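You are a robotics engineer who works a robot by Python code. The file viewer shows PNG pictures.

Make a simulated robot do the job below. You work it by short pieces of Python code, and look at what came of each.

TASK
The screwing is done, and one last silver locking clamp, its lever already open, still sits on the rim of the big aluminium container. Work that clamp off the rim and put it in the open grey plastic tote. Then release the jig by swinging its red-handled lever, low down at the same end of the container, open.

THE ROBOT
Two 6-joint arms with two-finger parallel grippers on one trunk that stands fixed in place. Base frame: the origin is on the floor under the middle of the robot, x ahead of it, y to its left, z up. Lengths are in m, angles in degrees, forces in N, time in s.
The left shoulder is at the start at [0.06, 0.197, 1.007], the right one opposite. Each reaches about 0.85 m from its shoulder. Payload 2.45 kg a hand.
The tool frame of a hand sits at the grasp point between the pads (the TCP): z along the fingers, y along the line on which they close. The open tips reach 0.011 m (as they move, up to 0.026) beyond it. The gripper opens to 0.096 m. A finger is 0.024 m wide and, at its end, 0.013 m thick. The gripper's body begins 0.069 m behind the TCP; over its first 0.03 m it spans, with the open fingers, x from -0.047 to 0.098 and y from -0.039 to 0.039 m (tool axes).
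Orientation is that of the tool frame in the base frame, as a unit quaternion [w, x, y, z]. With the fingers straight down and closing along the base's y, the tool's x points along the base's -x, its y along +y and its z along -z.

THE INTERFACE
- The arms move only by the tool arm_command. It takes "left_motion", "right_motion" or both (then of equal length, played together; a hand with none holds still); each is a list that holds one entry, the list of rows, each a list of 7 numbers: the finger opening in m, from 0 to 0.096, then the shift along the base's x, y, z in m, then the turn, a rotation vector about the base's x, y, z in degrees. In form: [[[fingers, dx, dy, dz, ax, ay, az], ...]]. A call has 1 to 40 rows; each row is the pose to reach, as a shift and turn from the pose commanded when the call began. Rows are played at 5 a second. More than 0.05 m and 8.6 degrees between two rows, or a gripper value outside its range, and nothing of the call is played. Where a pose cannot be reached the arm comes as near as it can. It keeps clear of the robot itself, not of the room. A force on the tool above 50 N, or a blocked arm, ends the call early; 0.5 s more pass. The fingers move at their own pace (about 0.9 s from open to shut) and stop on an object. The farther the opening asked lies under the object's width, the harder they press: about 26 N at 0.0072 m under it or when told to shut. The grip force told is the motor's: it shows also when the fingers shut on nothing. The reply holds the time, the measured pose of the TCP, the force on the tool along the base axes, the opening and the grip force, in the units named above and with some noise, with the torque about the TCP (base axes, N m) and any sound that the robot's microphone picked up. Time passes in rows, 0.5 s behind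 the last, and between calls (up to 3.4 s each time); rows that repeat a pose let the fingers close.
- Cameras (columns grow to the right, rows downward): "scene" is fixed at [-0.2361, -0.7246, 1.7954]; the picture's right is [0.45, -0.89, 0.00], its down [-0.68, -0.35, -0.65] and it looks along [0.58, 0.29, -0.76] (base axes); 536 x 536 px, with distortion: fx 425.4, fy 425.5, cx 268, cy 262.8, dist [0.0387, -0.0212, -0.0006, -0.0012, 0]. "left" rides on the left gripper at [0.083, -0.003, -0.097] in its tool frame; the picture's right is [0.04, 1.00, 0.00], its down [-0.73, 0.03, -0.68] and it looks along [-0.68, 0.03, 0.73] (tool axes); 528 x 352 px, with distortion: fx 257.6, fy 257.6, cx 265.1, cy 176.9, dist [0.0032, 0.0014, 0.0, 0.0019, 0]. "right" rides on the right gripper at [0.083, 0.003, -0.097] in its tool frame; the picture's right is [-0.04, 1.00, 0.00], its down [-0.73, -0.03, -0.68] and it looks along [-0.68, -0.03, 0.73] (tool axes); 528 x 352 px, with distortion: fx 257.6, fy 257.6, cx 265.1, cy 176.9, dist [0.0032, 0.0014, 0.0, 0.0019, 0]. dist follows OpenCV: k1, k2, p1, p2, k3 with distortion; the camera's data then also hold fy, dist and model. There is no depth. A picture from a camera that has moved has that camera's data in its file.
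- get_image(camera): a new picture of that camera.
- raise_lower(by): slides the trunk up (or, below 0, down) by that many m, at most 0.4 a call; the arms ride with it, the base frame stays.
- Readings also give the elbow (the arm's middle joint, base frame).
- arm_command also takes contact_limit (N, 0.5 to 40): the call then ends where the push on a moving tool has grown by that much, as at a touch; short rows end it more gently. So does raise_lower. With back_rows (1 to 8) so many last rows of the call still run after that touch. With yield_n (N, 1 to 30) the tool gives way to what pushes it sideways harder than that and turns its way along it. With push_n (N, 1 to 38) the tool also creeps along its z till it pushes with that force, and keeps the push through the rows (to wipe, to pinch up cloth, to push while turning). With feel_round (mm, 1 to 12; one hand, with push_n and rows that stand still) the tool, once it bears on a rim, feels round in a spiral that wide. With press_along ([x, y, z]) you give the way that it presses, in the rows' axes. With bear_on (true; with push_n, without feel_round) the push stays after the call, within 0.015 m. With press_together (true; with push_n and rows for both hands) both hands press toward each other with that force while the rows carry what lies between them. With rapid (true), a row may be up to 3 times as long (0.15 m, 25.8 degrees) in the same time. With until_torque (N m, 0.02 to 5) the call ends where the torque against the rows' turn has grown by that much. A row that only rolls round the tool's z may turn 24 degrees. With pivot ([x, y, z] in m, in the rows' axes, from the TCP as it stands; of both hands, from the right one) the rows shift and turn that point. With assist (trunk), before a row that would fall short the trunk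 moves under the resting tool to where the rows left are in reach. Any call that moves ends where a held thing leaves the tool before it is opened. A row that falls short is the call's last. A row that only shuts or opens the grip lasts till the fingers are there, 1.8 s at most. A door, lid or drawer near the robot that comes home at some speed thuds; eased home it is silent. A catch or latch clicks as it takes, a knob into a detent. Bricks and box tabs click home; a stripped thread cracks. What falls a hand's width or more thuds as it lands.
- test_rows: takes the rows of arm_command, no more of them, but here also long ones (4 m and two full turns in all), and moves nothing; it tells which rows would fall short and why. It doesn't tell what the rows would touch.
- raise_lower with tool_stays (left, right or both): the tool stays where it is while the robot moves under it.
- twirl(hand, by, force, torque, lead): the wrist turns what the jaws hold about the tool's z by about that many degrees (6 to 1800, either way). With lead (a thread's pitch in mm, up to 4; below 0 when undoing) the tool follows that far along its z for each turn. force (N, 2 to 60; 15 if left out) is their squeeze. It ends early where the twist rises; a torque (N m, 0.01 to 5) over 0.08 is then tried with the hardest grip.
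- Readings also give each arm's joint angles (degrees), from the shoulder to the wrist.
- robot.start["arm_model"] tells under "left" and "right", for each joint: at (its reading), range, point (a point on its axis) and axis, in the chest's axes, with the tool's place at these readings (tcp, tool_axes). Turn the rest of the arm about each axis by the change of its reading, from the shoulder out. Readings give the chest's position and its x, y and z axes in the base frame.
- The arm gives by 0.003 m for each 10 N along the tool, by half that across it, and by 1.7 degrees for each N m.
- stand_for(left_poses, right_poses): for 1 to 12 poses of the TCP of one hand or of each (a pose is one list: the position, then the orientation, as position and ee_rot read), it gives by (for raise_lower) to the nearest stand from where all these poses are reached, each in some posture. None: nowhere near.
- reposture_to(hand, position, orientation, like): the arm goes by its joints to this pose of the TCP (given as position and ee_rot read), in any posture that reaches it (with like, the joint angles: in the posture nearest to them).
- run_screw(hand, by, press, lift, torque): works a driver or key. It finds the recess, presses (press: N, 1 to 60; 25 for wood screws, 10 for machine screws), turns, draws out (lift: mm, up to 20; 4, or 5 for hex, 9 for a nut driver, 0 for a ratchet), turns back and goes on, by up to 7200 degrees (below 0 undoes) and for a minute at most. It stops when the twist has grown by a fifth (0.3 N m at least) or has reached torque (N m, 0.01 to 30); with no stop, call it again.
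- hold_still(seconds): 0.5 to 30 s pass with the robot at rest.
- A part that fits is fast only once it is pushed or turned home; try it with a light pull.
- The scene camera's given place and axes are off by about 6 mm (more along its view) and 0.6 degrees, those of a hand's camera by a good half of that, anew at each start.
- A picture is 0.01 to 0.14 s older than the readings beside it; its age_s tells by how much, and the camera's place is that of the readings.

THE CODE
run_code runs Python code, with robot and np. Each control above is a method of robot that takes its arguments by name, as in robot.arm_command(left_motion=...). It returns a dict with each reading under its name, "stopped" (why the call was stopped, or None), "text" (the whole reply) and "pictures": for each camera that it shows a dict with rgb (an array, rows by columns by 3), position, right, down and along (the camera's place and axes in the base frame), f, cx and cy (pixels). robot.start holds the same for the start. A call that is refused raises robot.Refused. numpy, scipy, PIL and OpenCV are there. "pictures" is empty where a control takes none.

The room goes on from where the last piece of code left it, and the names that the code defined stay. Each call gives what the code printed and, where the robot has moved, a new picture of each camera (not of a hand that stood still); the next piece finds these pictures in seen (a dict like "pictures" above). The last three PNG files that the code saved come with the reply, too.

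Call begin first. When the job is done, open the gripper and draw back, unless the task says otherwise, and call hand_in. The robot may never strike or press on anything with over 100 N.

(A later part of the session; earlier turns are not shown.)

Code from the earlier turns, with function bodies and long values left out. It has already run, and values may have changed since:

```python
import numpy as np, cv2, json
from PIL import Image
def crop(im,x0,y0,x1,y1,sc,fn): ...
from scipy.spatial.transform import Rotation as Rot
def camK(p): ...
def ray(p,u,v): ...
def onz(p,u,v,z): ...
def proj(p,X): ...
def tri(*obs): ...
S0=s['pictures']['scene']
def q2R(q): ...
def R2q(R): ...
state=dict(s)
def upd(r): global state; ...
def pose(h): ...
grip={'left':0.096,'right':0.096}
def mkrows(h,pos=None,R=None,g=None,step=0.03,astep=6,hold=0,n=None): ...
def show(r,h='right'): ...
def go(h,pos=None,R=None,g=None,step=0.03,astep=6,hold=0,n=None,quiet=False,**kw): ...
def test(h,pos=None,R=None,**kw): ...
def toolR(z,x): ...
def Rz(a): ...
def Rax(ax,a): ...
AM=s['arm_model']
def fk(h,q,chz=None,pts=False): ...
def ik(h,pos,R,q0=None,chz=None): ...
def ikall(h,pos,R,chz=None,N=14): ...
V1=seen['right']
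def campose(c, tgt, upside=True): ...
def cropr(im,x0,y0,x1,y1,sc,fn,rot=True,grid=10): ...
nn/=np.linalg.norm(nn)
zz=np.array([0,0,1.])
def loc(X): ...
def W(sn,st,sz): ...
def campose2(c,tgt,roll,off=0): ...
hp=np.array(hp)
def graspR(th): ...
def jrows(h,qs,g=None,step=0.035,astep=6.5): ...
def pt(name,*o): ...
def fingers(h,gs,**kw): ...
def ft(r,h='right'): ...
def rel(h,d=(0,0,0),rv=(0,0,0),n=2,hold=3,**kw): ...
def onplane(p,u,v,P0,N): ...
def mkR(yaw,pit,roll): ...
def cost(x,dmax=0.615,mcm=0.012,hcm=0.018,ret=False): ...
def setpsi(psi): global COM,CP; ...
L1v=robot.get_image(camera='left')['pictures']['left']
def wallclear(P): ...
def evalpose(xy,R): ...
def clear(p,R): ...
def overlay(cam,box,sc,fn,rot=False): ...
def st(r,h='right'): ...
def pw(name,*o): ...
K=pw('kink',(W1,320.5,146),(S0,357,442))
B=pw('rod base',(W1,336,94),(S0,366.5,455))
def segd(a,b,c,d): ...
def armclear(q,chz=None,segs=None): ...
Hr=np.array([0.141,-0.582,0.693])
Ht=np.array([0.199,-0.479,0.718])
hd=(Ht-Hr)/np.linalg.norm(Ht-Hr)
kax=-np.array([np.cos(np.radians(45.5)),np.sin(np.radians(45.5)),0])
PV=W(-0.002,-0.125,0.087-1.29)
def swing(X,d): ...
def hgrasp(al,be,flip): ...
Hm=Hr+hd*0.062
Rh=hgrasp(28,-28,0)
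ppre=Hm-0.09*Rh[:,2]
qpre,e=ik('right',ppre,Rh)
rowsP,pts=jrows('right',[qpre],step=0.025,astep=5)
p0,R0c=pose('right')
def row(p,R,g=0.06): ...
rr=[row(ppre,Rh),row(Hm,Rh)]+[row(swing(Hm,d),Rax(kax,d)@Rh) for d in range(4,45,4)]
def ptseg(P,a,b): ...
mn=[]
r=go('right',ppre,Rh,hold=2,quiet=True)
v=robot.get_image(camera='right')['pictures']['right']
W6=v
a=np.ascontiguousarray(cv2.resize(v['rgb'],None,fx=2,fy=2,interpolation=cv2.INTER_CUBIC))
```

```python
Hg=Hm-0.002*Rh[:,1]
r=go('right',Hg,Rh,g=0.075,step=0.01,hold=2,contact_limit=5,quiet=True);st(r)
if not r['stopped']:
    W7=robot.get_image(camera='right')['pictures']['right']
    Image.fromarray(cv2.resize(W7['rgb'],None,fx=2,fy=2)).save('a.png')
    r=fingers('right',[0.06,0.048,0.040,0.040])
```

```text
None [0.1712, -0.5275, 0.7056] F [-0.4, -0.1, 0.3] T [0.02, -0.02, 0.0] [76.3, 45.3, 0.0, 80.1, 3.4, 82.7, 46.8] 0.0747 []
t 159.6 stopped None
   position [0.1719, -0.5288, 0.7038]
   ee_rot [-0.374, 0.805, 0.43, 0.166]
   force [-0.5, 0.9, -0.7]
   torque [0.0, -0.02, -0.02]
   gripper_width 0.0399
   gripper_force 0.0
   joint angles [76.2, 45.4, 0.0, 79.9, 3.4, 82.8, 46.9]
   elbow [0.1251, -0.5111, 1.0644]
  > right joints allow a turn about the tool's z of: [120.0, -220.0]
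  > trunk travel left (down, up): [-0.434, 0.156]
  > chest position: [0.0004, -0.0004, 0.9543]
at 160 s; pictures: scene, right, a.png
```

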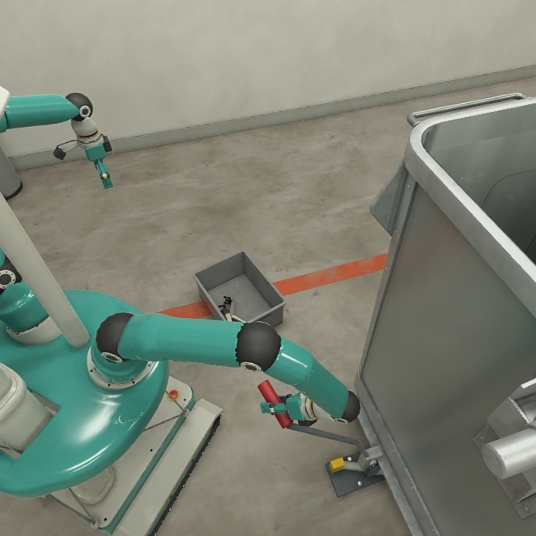

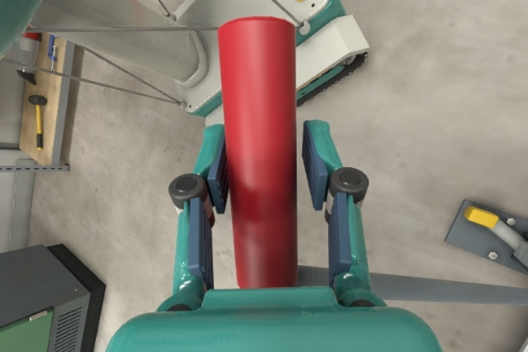

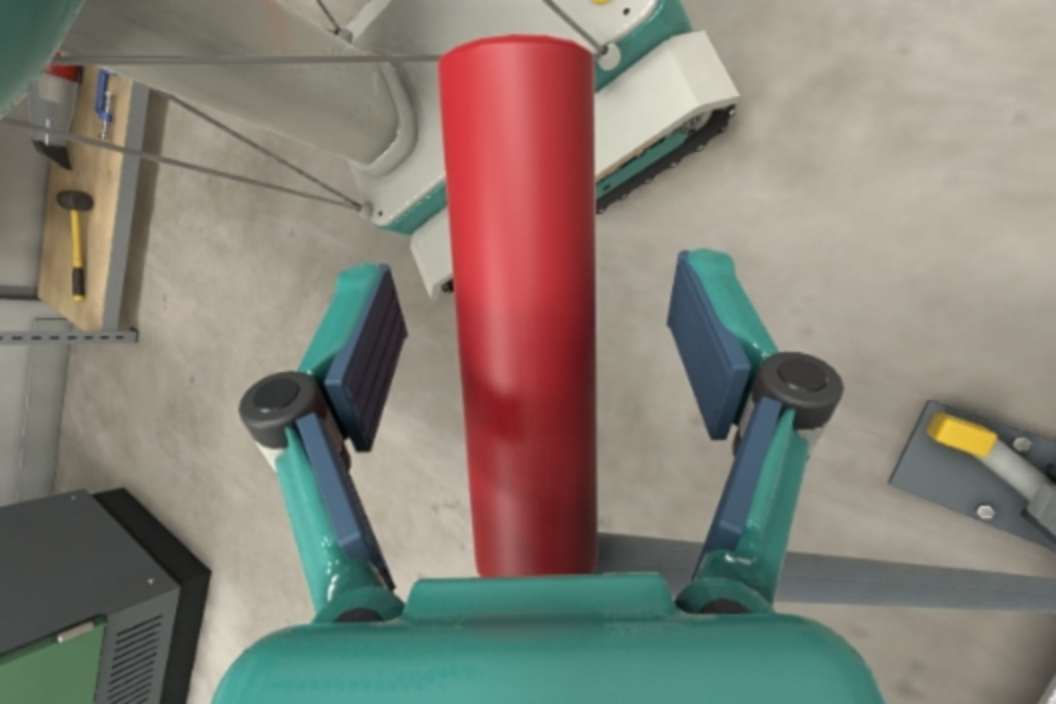

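```python
r=rel('right',-0.0024*Rh[:,1]-0.002*Rh[:,2],n=1,hold=2);st(r)
r=fingers('right',[0.034,0.026,0.018,0.0,0.0,0.0])
pH,RH=pose('right')
def arcinfo(r):
    p,R=pose('right');v=p-PV;v=v-kax*(v@kax);v0=pH-PV;v0=v0-kax*(v0@kax)
    ang=np.degrees(np.arctan2(np.cross(v0,v)@kax,v0@v));er=v/np.linalg.norm(v);et=np.cross(kax,er);F=np.array(r['right_force'])
    print('ang %.1f dr %.4f dk %.4f'%(ang,np.linalg.norm(v)-np.linalg.norm(v0),(p-pH)@kax),'F tan/rad/ax',np.round([F@et,F@er,F@kax],1),'T',r['right_torque'],'w',r['right_gripper_width'],r['stopped'],np.round(r['right_joint angles']))
    ex=[l for l in r['text'].split('\n') if not l.startswith(('left_','right','clock','chest','trunk','stopped'))]
    if ex:print('   ',ex)
    return ang,F@et
def arc(dd,n,hold=3,**kw):
    p,R=pose('right')
    rows=[[0.0]+(swing(p,dd*(i+1)/n)-p).tolist()+(kax*dd*(i+1)/n).tolist() for i in range(n)];rows+=[rows[-1]]*hold
    return upd(robot.arm_command(right_motion=[rows],**kw))
r=arc(1.0,4,contact_limit=20);a,f=arcinfo(r)
if not r['stopped']:
    r=arc(1.0,4,contact_limit=15);a,f=arcinfo(r)
```

```text
None [0.169, -0.5293, 0.7073] F [0.3, 0.2, -0.5] T [0.0, -0.01, 0.02] [76.5, 45.0, 0.0, 80.1, 3.3, 83.0, 46.6] 0.0399 []
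t 162.0 stopped None
   position [0.1695, -0.5293, 0.7074]
   ee_rot [-0.374, 0.805, 0.43, 0.166]
   force [2.5, 1.3, 0.4]
   torque [0.02, 0.06, 0.08]
   gripper_width 0.0321
   gripper_force 25.5
   joint angles [76.5, 45.0, 0.0, 80.1, 3.3, 83.0, 46.7]
   elbow [0.1211, -0.5115, 1.0683]
  > right joints allow a turn about the tool's z of: [120.0, -210.0]
  > trunk travel left (down, up): [-0.434, 0.156]
  > chest position: [0.0006, -0.0003, 0.9543]
ang 0.7 dr -0.0007 dk 0.0005 F tan/rad/ax [-10.7  -2.1  -3.9] T [0.08, 0.12, 0.04] w 0.0321 None [77. 44.  0. 82.  3. 81. 46.]
ang 1.7 dr -0.0009 dk 0.0009 F tan/rad/ax [-10.8   0.5  -6.6] T [0.04, -0.05, -0.19] w 0.0324 None [78. 44.  0. 86.  4. 77. 44.]
at 165 s; pictures: scene, right
```

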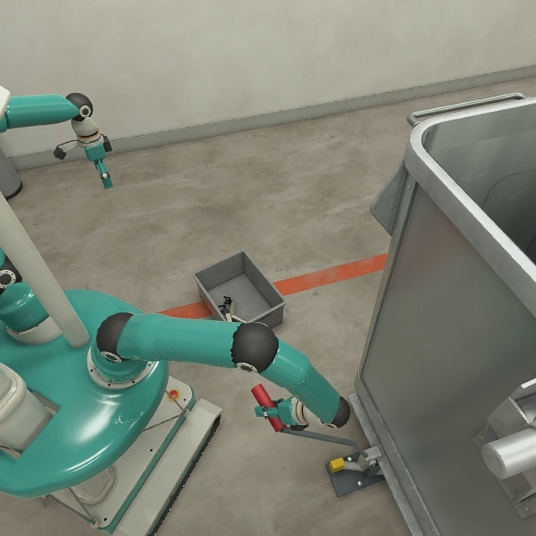

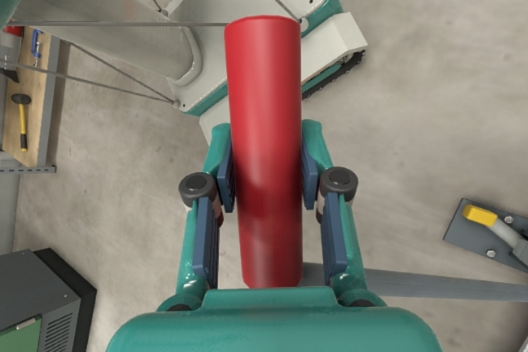

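```python
def arc2(dd,n,Fprev,hold=3,**kw):
    p,R=pose('right');v=p-PV;v=v-kax*(v@kax);er=v/np.linalg.norm(v)
    c=np.clip((Fprev@kax)*0.00018,-0.002,0.002)*kax+np.clip((Fprev@er)*0.00015,-0.002,0.002)*er
    rows=[[0.0]+(swing(p,dd*(i+1)/n)-p+c*(i+1)/n).tolist()+(kax*dd*(i+1)/n).tolist() for i in range(n)];rows+=[rows[-1]]*hold
    return upd(robot.arm_command(right_motion=[rows],**kw))
for i in range(5):
    r=arc2(2.0,5,np.array(r['right_force']),contact_limit=12);a,f=arcinfo(r)
    if r['stopped'] or f<-22:break
S2=robot.get_image(camera='scene')['pictures']['scene']
cropr(S2['rgb'],170,340,400,510,5,'b.png',rot=False)
```

```text
ang 3.8 dr -0.0013 dk -0.0007 F tan/rad/ax [-5.6 -3.5 -1.9] T [-0.11, -0.16, -0.28] w 0.0322 None [80. 42.  0. 92.  4. 70. 41.]
ang 5.9 dr -0.0013 dk -0.0005 F tan/rad/ax [-2.6 -1.7 -0.7] T [-0.06, 0.02, 0.08] w 0.0322 None [82. 42.  0. 97.  4. 64. 38.]
ang 8.0 dr -0.0014 dk 0.0005 F tan/rad/ax [-1.9 -1.   2. ] T [-0.04, 0.16, 0.06] w 0.0322 None [ 84.  42.   0. 102.   4.  58.  34.]
ang 10.1 dr -0.0005 dk -0.0007 F tan/rad/ax [-1.  -1.2 -0.8] T [-0.16, -0.32, 0.0] w 0.0322 None [ 86.  43.   0. 105.   4.  52.  31.]
ang 12.0 dr -0.0016 dk -0.0013 F tan/rad/ax [-1.1 -0.5 -3. ] T [-0.12, -0.25, -0.18] w 0.0322 None [ 88.  44.   0. 108.   5.  47.  27.]
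at 174 s; pictures: scene, right, b.png
```

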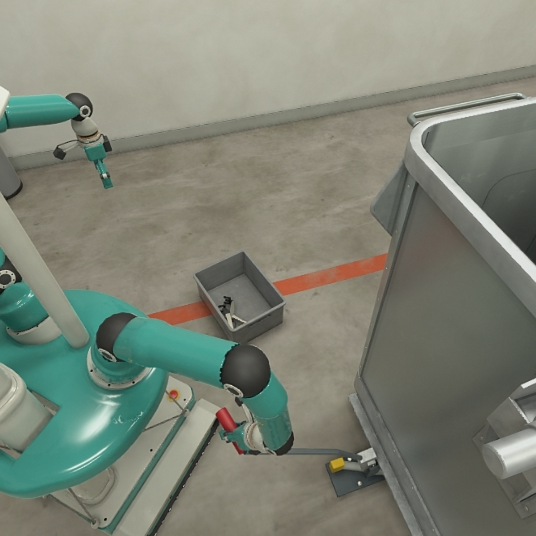

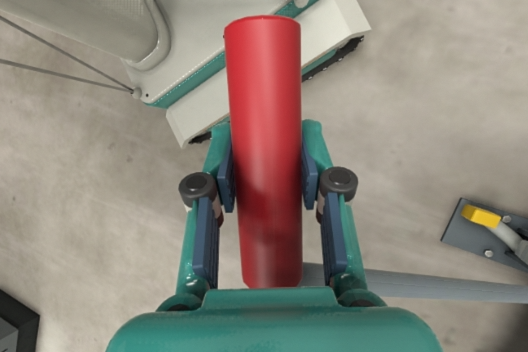

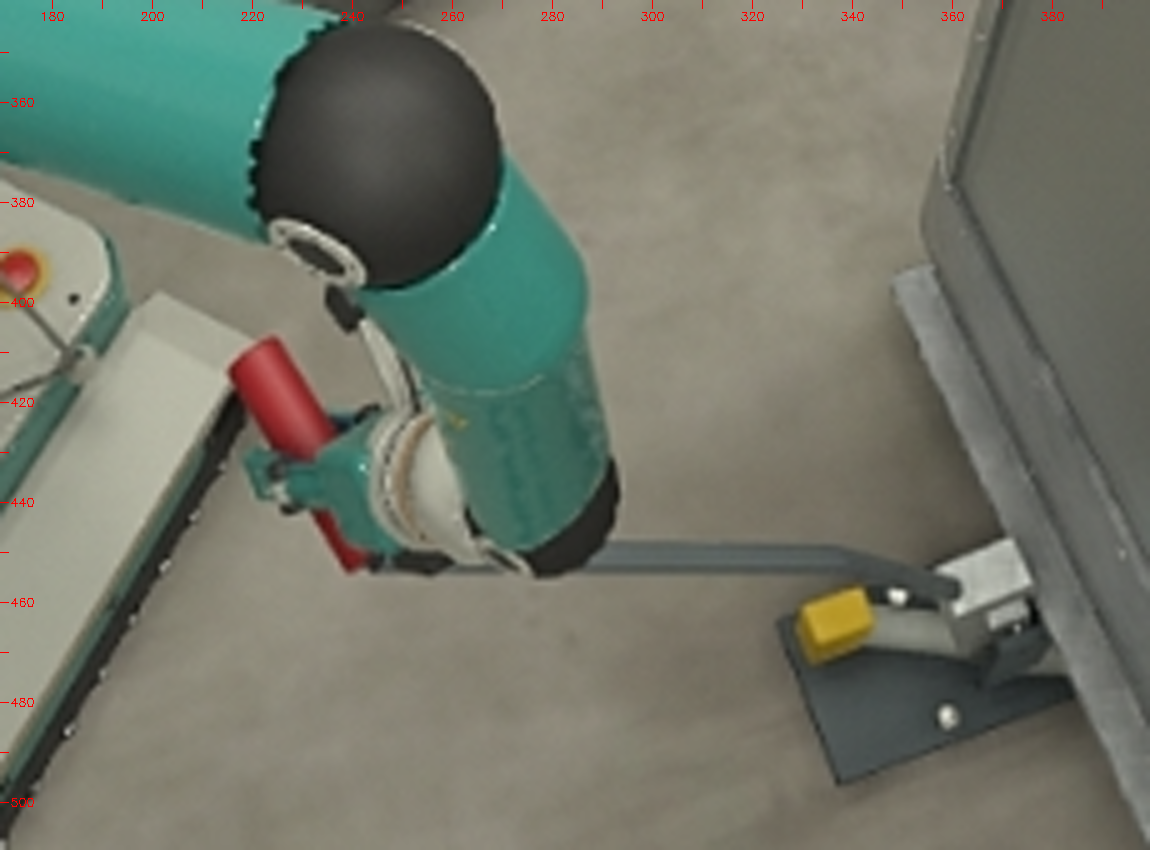

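```python
for i in range(6):
    r=arc2(2.0,5,np.array(r['right_force'])*0.7,contact_limit=8);a,f=arcinfo(r)
    if r['stopped'] or f<-9:break
S2=robot.get_image(camera='scene')['pictures']['scene']
cropr(S2['rgb'],130,340,400,536,4,'b.png',rot=False)
```

```text
ang 14.0 dr -0.0007 dk -0.0002 F tan/rad/ax [-0.9 -0.4 -0.6] T [0.11, 0.35, 0.02] w 0.0322 None [ 91.  46.   0. 110.   6.  42.  23.]
ang 16.0 dr -0.0012 dk -0.0011 F tan/rad/ax [ 0.4  0.1 -1.9] T [0.15, 0.33, 0.03] w 0.0322 None [ 93.  48.   0. 113.   7.  37.  19.]
ang 18.0 dr -0.0012 dk -0.0017 F tan/rad/ax [-2.9 -2.  -1.7] T [-0.05, -0.22, 0.01] w 0.0322 None [ 96.  51.   0. 114.   9.  32.  14.]
ang 20.0 dr -0.0013 dk -0.0009 F tan/rad/ax [-1.7 -1.5 -3. ] T [-0.06, -0.14, -0.2] w 0.0322 None [ 98.  54.   0. 114.  11.  28.   8.]
ang 21.9 dr -0.0020 dk -0.0005 F tan/rad/ax [-0.2  2.7  0.4] T [0.17, 0.34, 0.01] w 0.0322 None [101.  57.   0. 114.  15.  24.   1.]
ang 24.1 dr -0.0017 dk -0.0019 F tan/rad/ax [0.9 1.  2.6] T [0.24, 0.43, 0.18] w 0.0322 None [103.  60.   0. 114.  20.  21.  -8.]
at 185 s; pictures: scene, right, b.png
```

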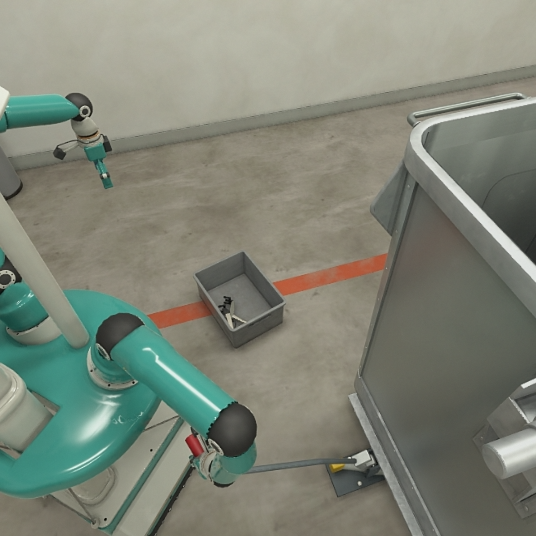

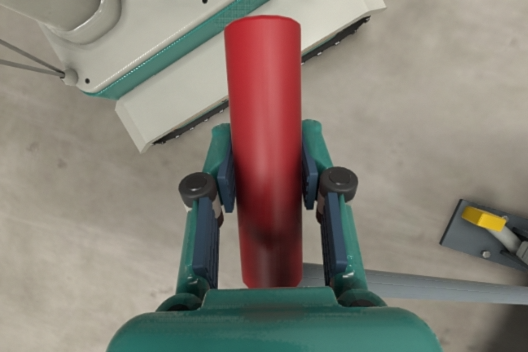

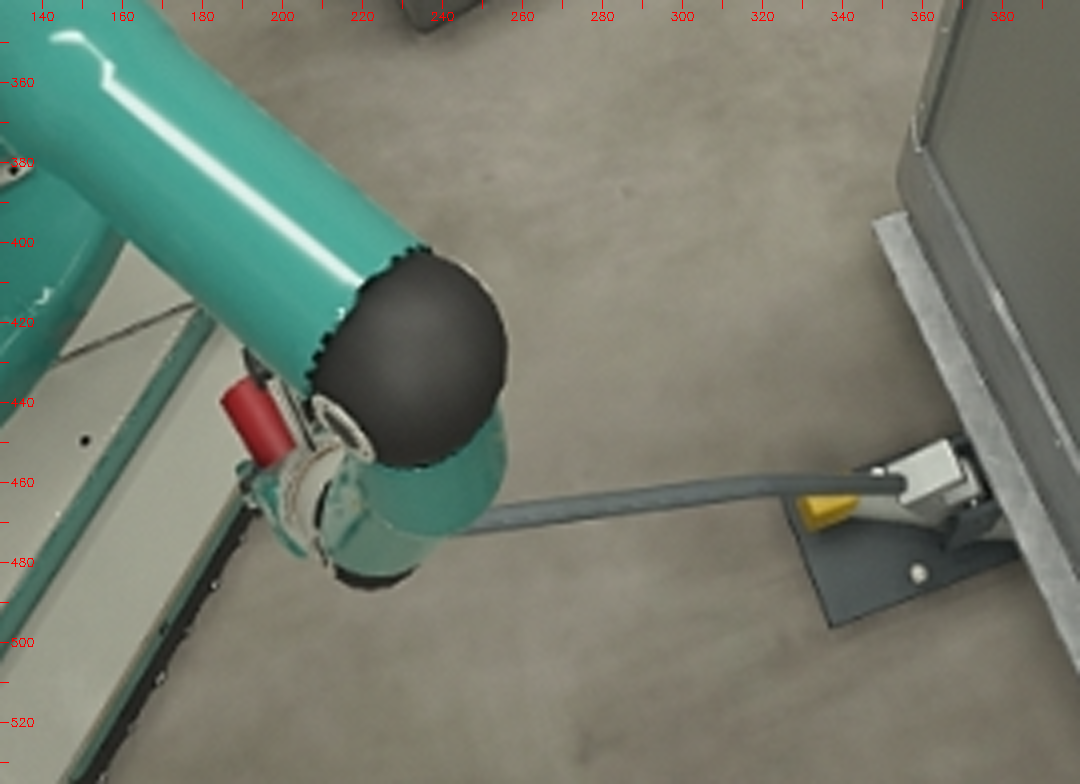

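```python
W8=robot.get_image(camera='right')['pictures']['right']
pw('front strut ball',(S0,186,410.5),(L1v,152,78),(W6,301,17))
pw('rear strut ball',(S0,95,523),(W6,189,90.5),(W8,70,77))
pw('track cover front outer',(S0,221.5,409.5),(W6,360,36),(W8,386,7))
pw('track cover rear outer',(W6,220,132),(W8,139,153))
for d in(24,28,32,36,40,44,48):print(d,swing(Ht,d),swing(pH,d),swing(Hr,d))
q=state['right_joint angles']
for d in(28,32,36,40,44):
    q,e=ik('right',swing(pH,d),Rax(kax,d)@RH,q);print(d,np.round(q),round(e,2))
```

```text
front strut ball [ 0.1669 -0.1632  0.2175] loc [ 0.6092  0.2168 -1.0725] [0.0101 0.0059 0.0055]
rear strut ball [-0.2549 -0.1156  0.2214] loc [ 0.9459 -0.0416 -1.0686] [0.0067 0.0049 0.0035]
track cover front outer [ 0.2674 -0.254   0.1207] loc [ 0.4738  0.2211 -1.1693] [0.0092 0.0054 0.004 ]
track cover rear outer [-0.2655 -0.2548  0.1273] loc [ 0.8568 -0.1493 -1.1627] [0.003 0.003]
24 [ 0.0388 -0.3215  0.5129] [ 0.0115 -0.374   0.509 ] [-0.0139 -0.4298  0.5026]
28 [ 0.0186 -0.3017  0.4704] [-0.0085 -0.3544  0.4677] [-0.0336 -0.4104  0.4628]
32 [ 0.0006 -0.2841  0.426 ] [-0.0264 -0.3368  0.4245] [-0.0513 -0.3931  0.4211]
36 [-0.0151 -0.2686  0.3799] [-0.0421 -0.3213  0.3797] [-0.0668 -0.3778  0.3778]
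40 [-0.0285 -0.2554  0.3325] [-0.0555 -0.3082  0.3335] [-0.0802 -0.3646  0.3331]
44 [-0.0395 -0.2446  0.2838] [-0.0666 -0.2972  0.286 ] [-0.0913 -0.3537  0.2872]
48 [-0.0481 -0.2362  0.2342] [-0.0753 -0.2887  0.2376] [-0.1001 -0.345   0.2403]
28 [108.  68.   0. 110.  31.  17. -26.] 0.0
32 [113.  76.   0. 104.  43.  16. -44.] 0.0
36 [117.  85.   0.  96.  50.  18. -56.] 0.0
40 [121.  93.   0.  85.  50.  21. -61.] 0.0
44 [123. 103.   0.  70.  46.  27. -61.] 0.0
at 185 s; pictures: none, as the robot has not moved
```

```python
for i in range(6):
    r=arc2(2.0,5,np.array(r['right_force'])*0.5,contact_limit=8);a,f=arcinfo(r)
    if r['stopped'] or f<-9:break
S2=robot.get_image(camera='scene')['pictures']['scene']
cropr(S2['rgb'],130,340,400,536,4,'b.png',rot=False)
```

```text
ang 26.1 dr -0.0011 dk -0.0011 F tan/rad/ax [-1.  -1.1  0. ] T [0.13, 0.34, -0.01] w 0.0322 None [106.  64.   0. 112.  25.  19. -16.]
ang 28.1 dr -0.0011 dk -0.0018 F tan/rad/ax [-2.4 -3.6 -3.1] T [-0.13, -0.13, -0.21] w 0.0322 None [108.  68.   0. 110.  32.  17. -26.]
ang 30.1 dr -0.0015 dk -0.0016 F tan/rad/ax [-2.3 -2.6  0.6] T [0.15, 0.33, 0.05] w 0.0322 None [110.  72.   0. 108.  38.  16. -35.]
ang 32.0 dr -0.0021 dk -0.0021 F tan/rad/ax [-2.  -4.   0.7] T [-0.01, -0.19, -0.16] w 0.0322 None [113.  76.   0. 104.  44.  16. -44.]
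ang 34.0 dr -0.0013 dk -0.0026 F tan/rad/ax [-0.3  0.3 -2.3] T [0.01, 0.2, -0.01] w 0.0322 None [115.  80.   0. 100.  47.  17. -50.]
ang 36.1 dr -0.0022 dk -0.0012 F tan/rad/ax [-1.3 -3.  -1.5] T [-0.08, -0.23, -0.29] w 0.0322 None [117.  85.   0.  96.  50.  18. -56.]
at 196 s; pictures: scene, right, b.png
```

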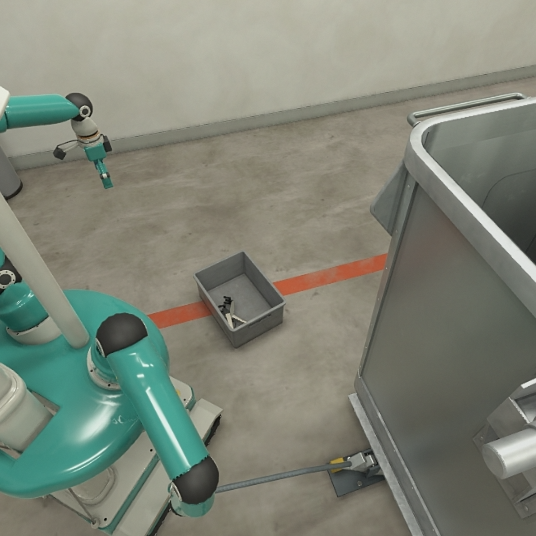

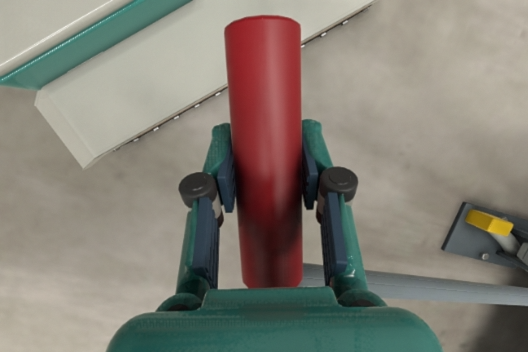

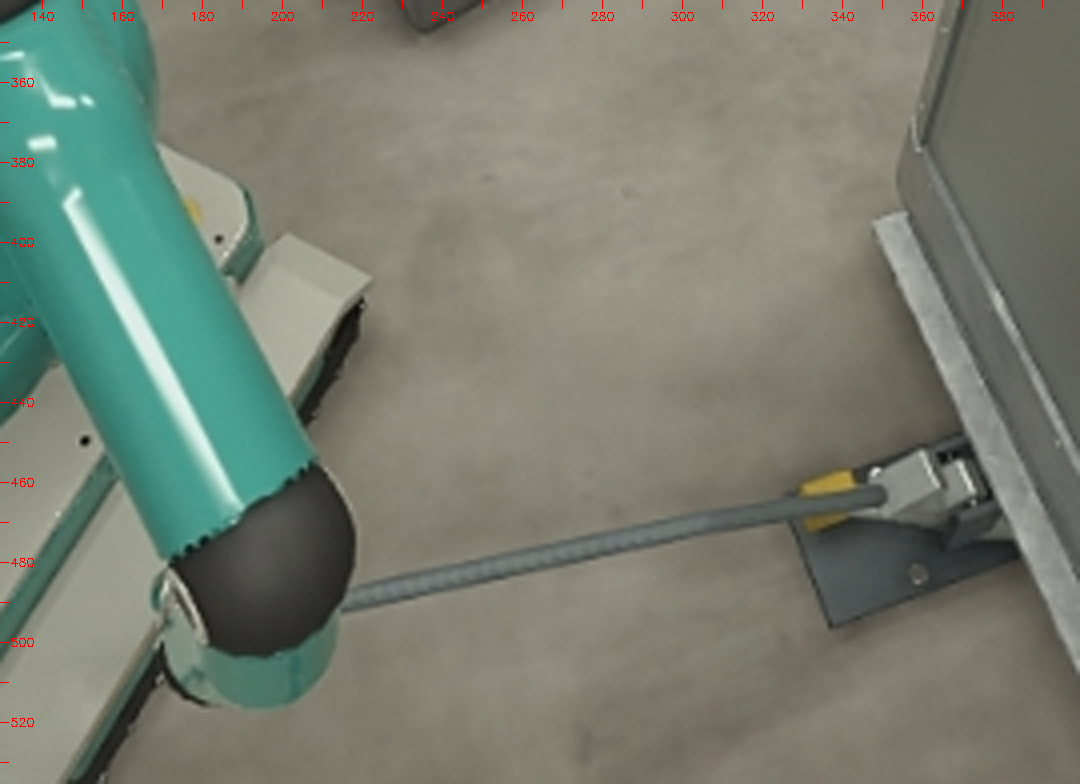

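```python
p,R=pose('right')
rr=[[0.0]+(swing(p,d)-p).tolist()+(kax*d).tolist() for d in range(2,17,2)]
print(robot.test_rows(right_motion=[rr])['text'])
for i in range(5):
    r=arc2(1.5,5,np.array(r['right_force'])*0.5,contact_limit=8);a,f=arcinfo(r)
    if r['stopped'] or f<-9:break
S2=robot.get_image(camera='scene')['pictures']['scene']
cropr(S2['rgb'],130,340,400,536,4,'b.png',rot=False)
```

```text
right hand would fall short: row 7, 8 (row 7: joint 2 at its end (1 is at the shoulder); short by 0.021 m and 2.0 degrees; the last pose is in reach with the trunk moved by -0.05 m; with assist the robot looks for a place from which the rows are in reach)
ang 37.5 dr -0.0019 dk -0.0022 F tan/rad/ax [ 0.2 -2.5  0.6] T [0.13, 0.02, -0.09] w 0.0322 None [118.  88.   0.  92.  51.  19. -59.]
ang 39.1 dr -0.0026 dk -0.0011 F tan/rad/ax [ 0.5 -1.  -2.8] T [-0.01, 0.1, -0.04] w 0.0322 None [119.  91.   0.  88.  51.  20. -60.]
ang 39.9 dr -0.0031 dk -0.0029 F tan/rad/ax [-3.4 -1.3 -2.2] T [-0.02, -0.26, -0.12] w 0.0322 stopped in row 5 (right hand): the force on the tool changed by as much as was asked; the commanded pose now lies on the row's line, as far along as the tool got [120.  93.   0.  85.  50.  22. -60.]
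at 201 s; pictures: scene, right, b.png
```

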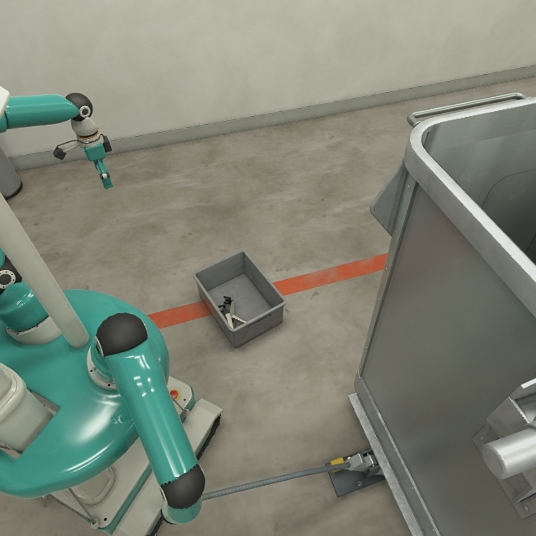

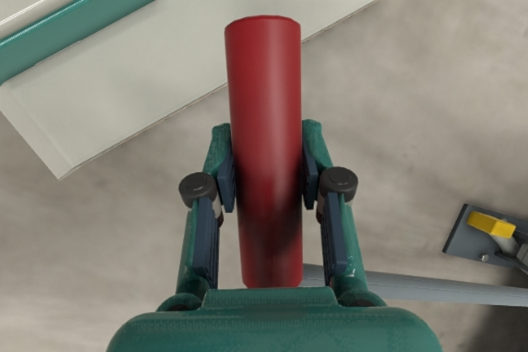

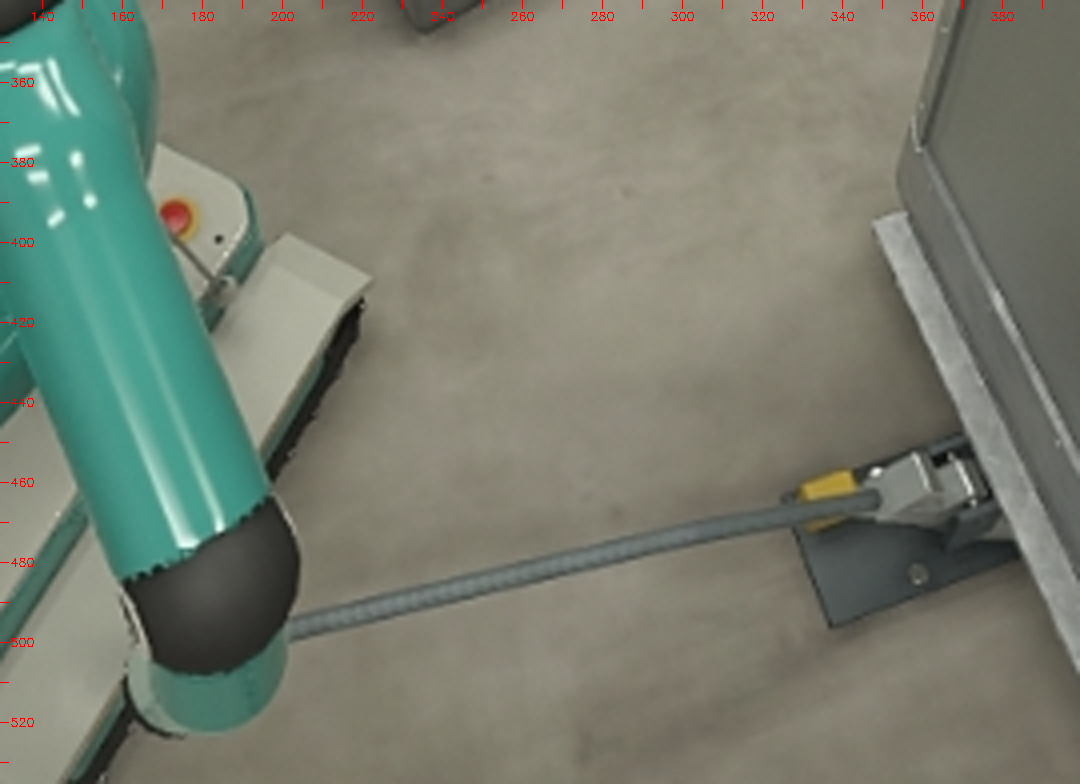

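```python
r=arc2(0.3,3,np.zeros(3),contact_limit=7);a,f=arcinfo(r)
if f<-5:
    r=arc2(-0.15,2,np.zeros(3));a,f=arcinfo(r)
```

```text
ang 39.9 dr -0.0031 dk -0.0029 F tan/rad/ax [-2.1 -0.5 -0.8] T [-0.13, -0.3, -0.06] w 0.0322 stopped in row 3 (right hand): the force on the tool changed by as much as was asked; the commanded pose now lies on the row's line, as far along as the tool got [120.  93.   0.  85.  50.  22. -60.]
at 202 s; pictures: scene
```

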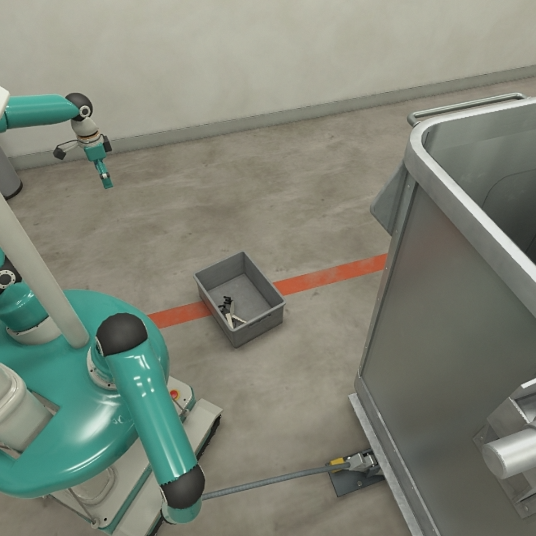

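```python
r=fingers('right',[0.03,0.036,0.045,0.06,0.07,0.07,0.07])
Image.fromarray(robot.get_image(camera='right')['pictures']['right']['rgb']).save('a.png')
p,R=pose('right');print(R[:,2])
pb=p-0.08*R[:,2]
t=test('right',pb,R,step=0.01)['text']
if 'every' in t:
    r=go('right',pb,R,step=0.01,contact_limit=6,hold=1,quiet=True);st(r)
```

```text
t 204.2 stopped None
   position [-0.0516, -0.3083, 0.3332]
   ee_rot [-0.052, 0.805, 0.535, 0.25]
   force [-0.5, 0.7, -0.2]
   torque [-0.03, 0.01, 0.01]
   gripper_width 0.0702
   gripper_force 0.0
   joint angles [120.3, 93.2, 0.0, 85.3, 51.4, 21.2, -62.3]
   elbow [-0.1083, -0.4471, 0.8076]
  > right joints allow a turn about the tool's z of: [230.0, -110.0]
  > trunk travel left (down, up): [-0.431, 0.159]
  > chest position: [0.0006, -0.0003, 0.955]
[ 0.347   0.3514 -0.8695]
every row is in reach
None [-0.0799, -0.3363, 0.4015] F [-0.2, -0.6, 0.1] T [-0.04, -0.01, -0.01] [123.6, 80.8, 0.0, 94.9, 43.3, 23.2, -57.2] 0.0702 []
at 208 s; pictures: scene, right, a.png
```

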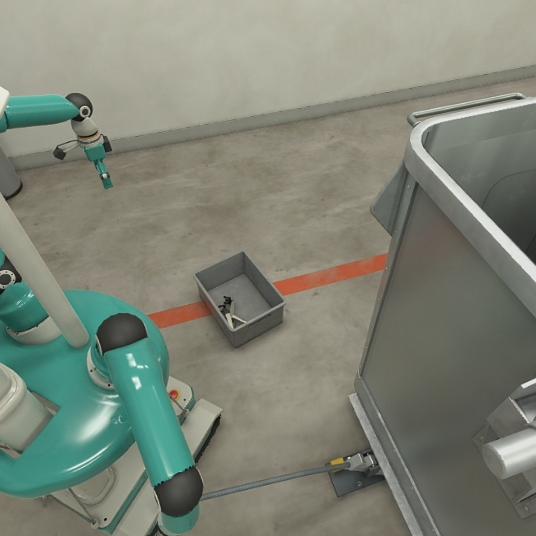

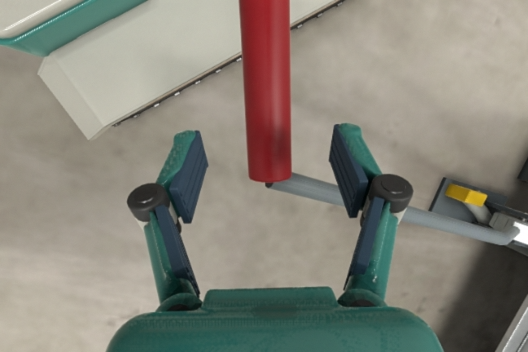

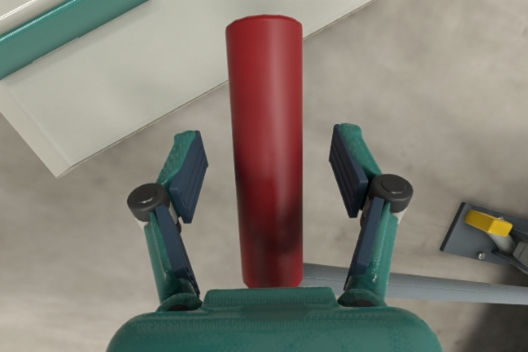

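```python
grip['right']=0.096
qs=[[108,55,0,110,20,30,-10],[80,25,0,115,0,55,35],[30,15,0,105,-20,70,50],[-5,24,0,80,-20,82,25]]
rows,pts=jrows('right',qs,step=0.04,astep=6.5);print(len(rows))
q0=np.array(state['right_joint angles']);segs=[(swing(Ht,40),swing(Hr,40)),(swing(Hr,40),swing(K,40)),(swing(K,40),swing(B,40))]
for q1 in qs:
    for f in(0.33,0.66,1):
        q=q0+(np.array(q1)-q0)*f;p,R,P=fk('right',q,None,True);print(np.round(p,2),np.round(loc(P[[3,5]])[:,0],2),round(loc(p)[0],2),armclear(q,None,segs))
    q0=np.array(q1)
t=robot.test_rows(right_motion=[rows[:40]])['text'];print(t)
```

```text
30
[-0.06 -0.37  0.45] [0.57 0.62] 0.63 [0.599, 0.323, 0.116]
[-0.04 -0.4   0.49] [0.54 0.57] 0.59 [0.629, 0.372, 0.168]
[-0.01 -0.41  0.54] [0.51 0.53] 0.56 [0.633, 0.423, 0.222]
[ 0.04 -0.44  0.6 ] [0.47 0.45] 0.51 [0.633, 0.488, 0.293]
[ 0.08 -0.46  0.66] [0.46 0.39] 0.47 [0.633, 0.557, 0.367]
[ 0.12 -0.46  0.73] [0.46 0.35] 0.44 [0.633, 0.631, 0.441]
[ 0.19 -0.46  0.77] [0.45 0.28] 0.38 [0.633, 0.694, 0.499]
[ 0.26 -0.45  0.81] [0.45 0.25] 0.34 [0.633, 0.774, 0.569]
[ 0.33 -0.42  0.87] [0.47 0.25] 0.31 [0.633, 0.865, 0.652]
[ 0.4  -0.38  0.9 ] [0.47 0.24] 0.29 [0.633, 0.919, 0.72]
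[ 0.46 -0.32  0.94] [0.47 0.26] 0.29 [0.633, 0.933, 0.784]
[ 0.5  -0.25  0.99] [0.48 0.3 ] 0.31 [0.633, 0.939, 0.843]
every row is in reach
at 208 s; pictures: scene
```

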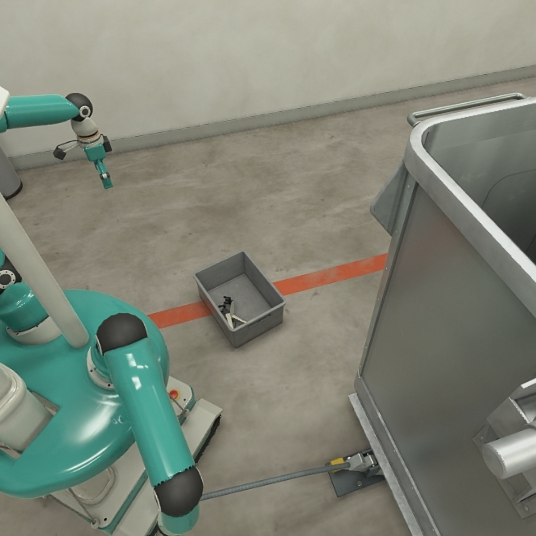

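```python
r=upd(robot.arm_command(right_motion=[rows]));st(r)
r=upd(robot.hold_still(seconds=4));st(r)
S3=robot.get_image(camera='scene')['pictures']['scene']
a=np.hstack([S0['rgb'][240:360,180:300],S3['rgb'][240:360,180:300]]);Image.fromarray(cv2.resize(a,None,fx=5,fy=5,interpolation=cv2.INTER_CUBIC)).save('a.png')
cropr(S3['rgb'],130,380,410,536,4,'b.png',rot=False)
```

```text
None [0.497, -0.2501, 0.9886] F [0.0, -0.2, 0.3] T [-0.01, -0.05, 0.0] [-5.1, 23.7, 0.0, 80.1, -19.9, 82.2, 24.8] 0.0962 []
None [0.4967, -0.2502, 0.9886] F [-1.2, -0.4, 0.2] T [0.01, -0.01, -0.01] [-5.0, 23.7, 0.0, 80.2, -19.8, 82.1, 24.8] 0.0962 []
at 219 s; pictures: scene, right, a.png, b.png
```

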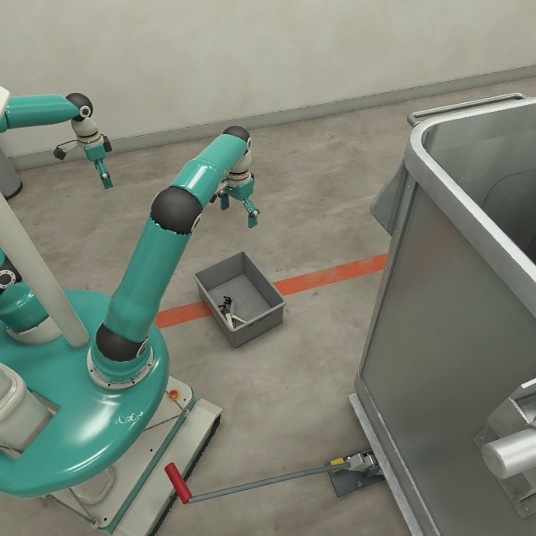

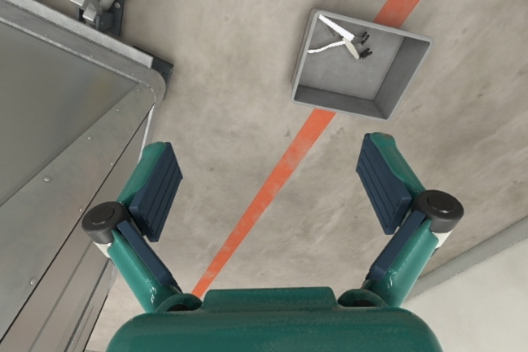

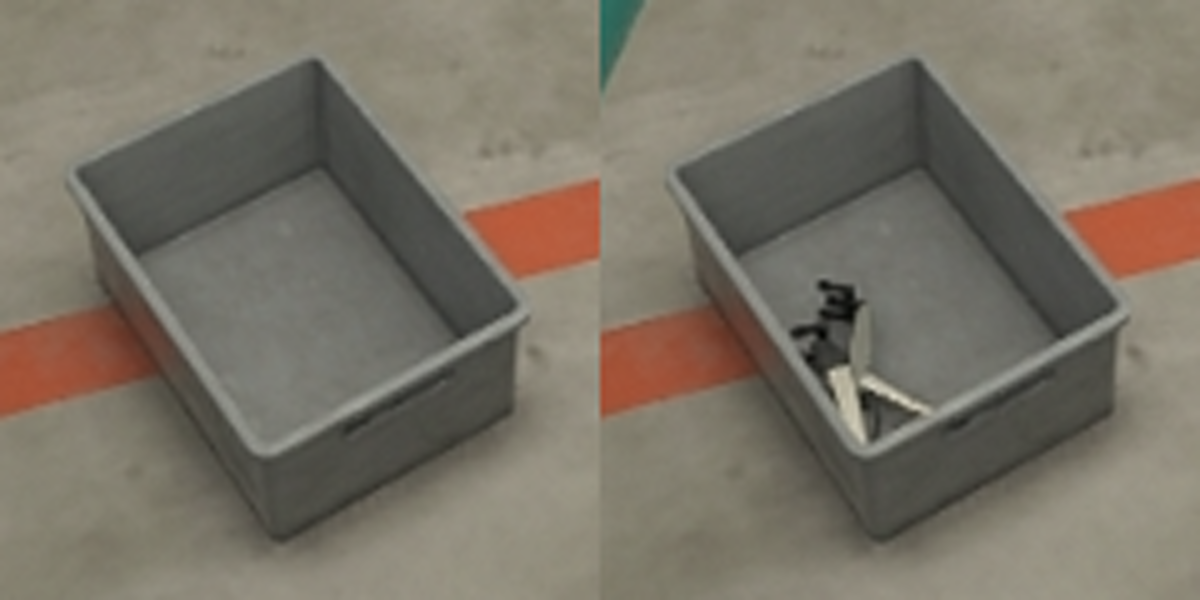

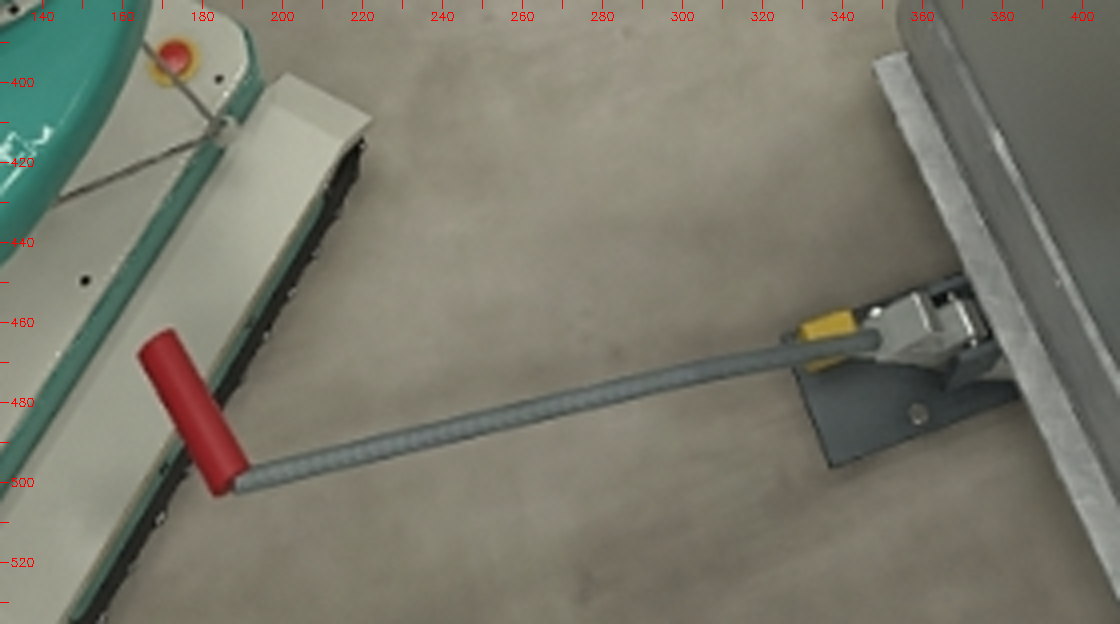

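Request:
hand_in()

```text
Handed in.
```

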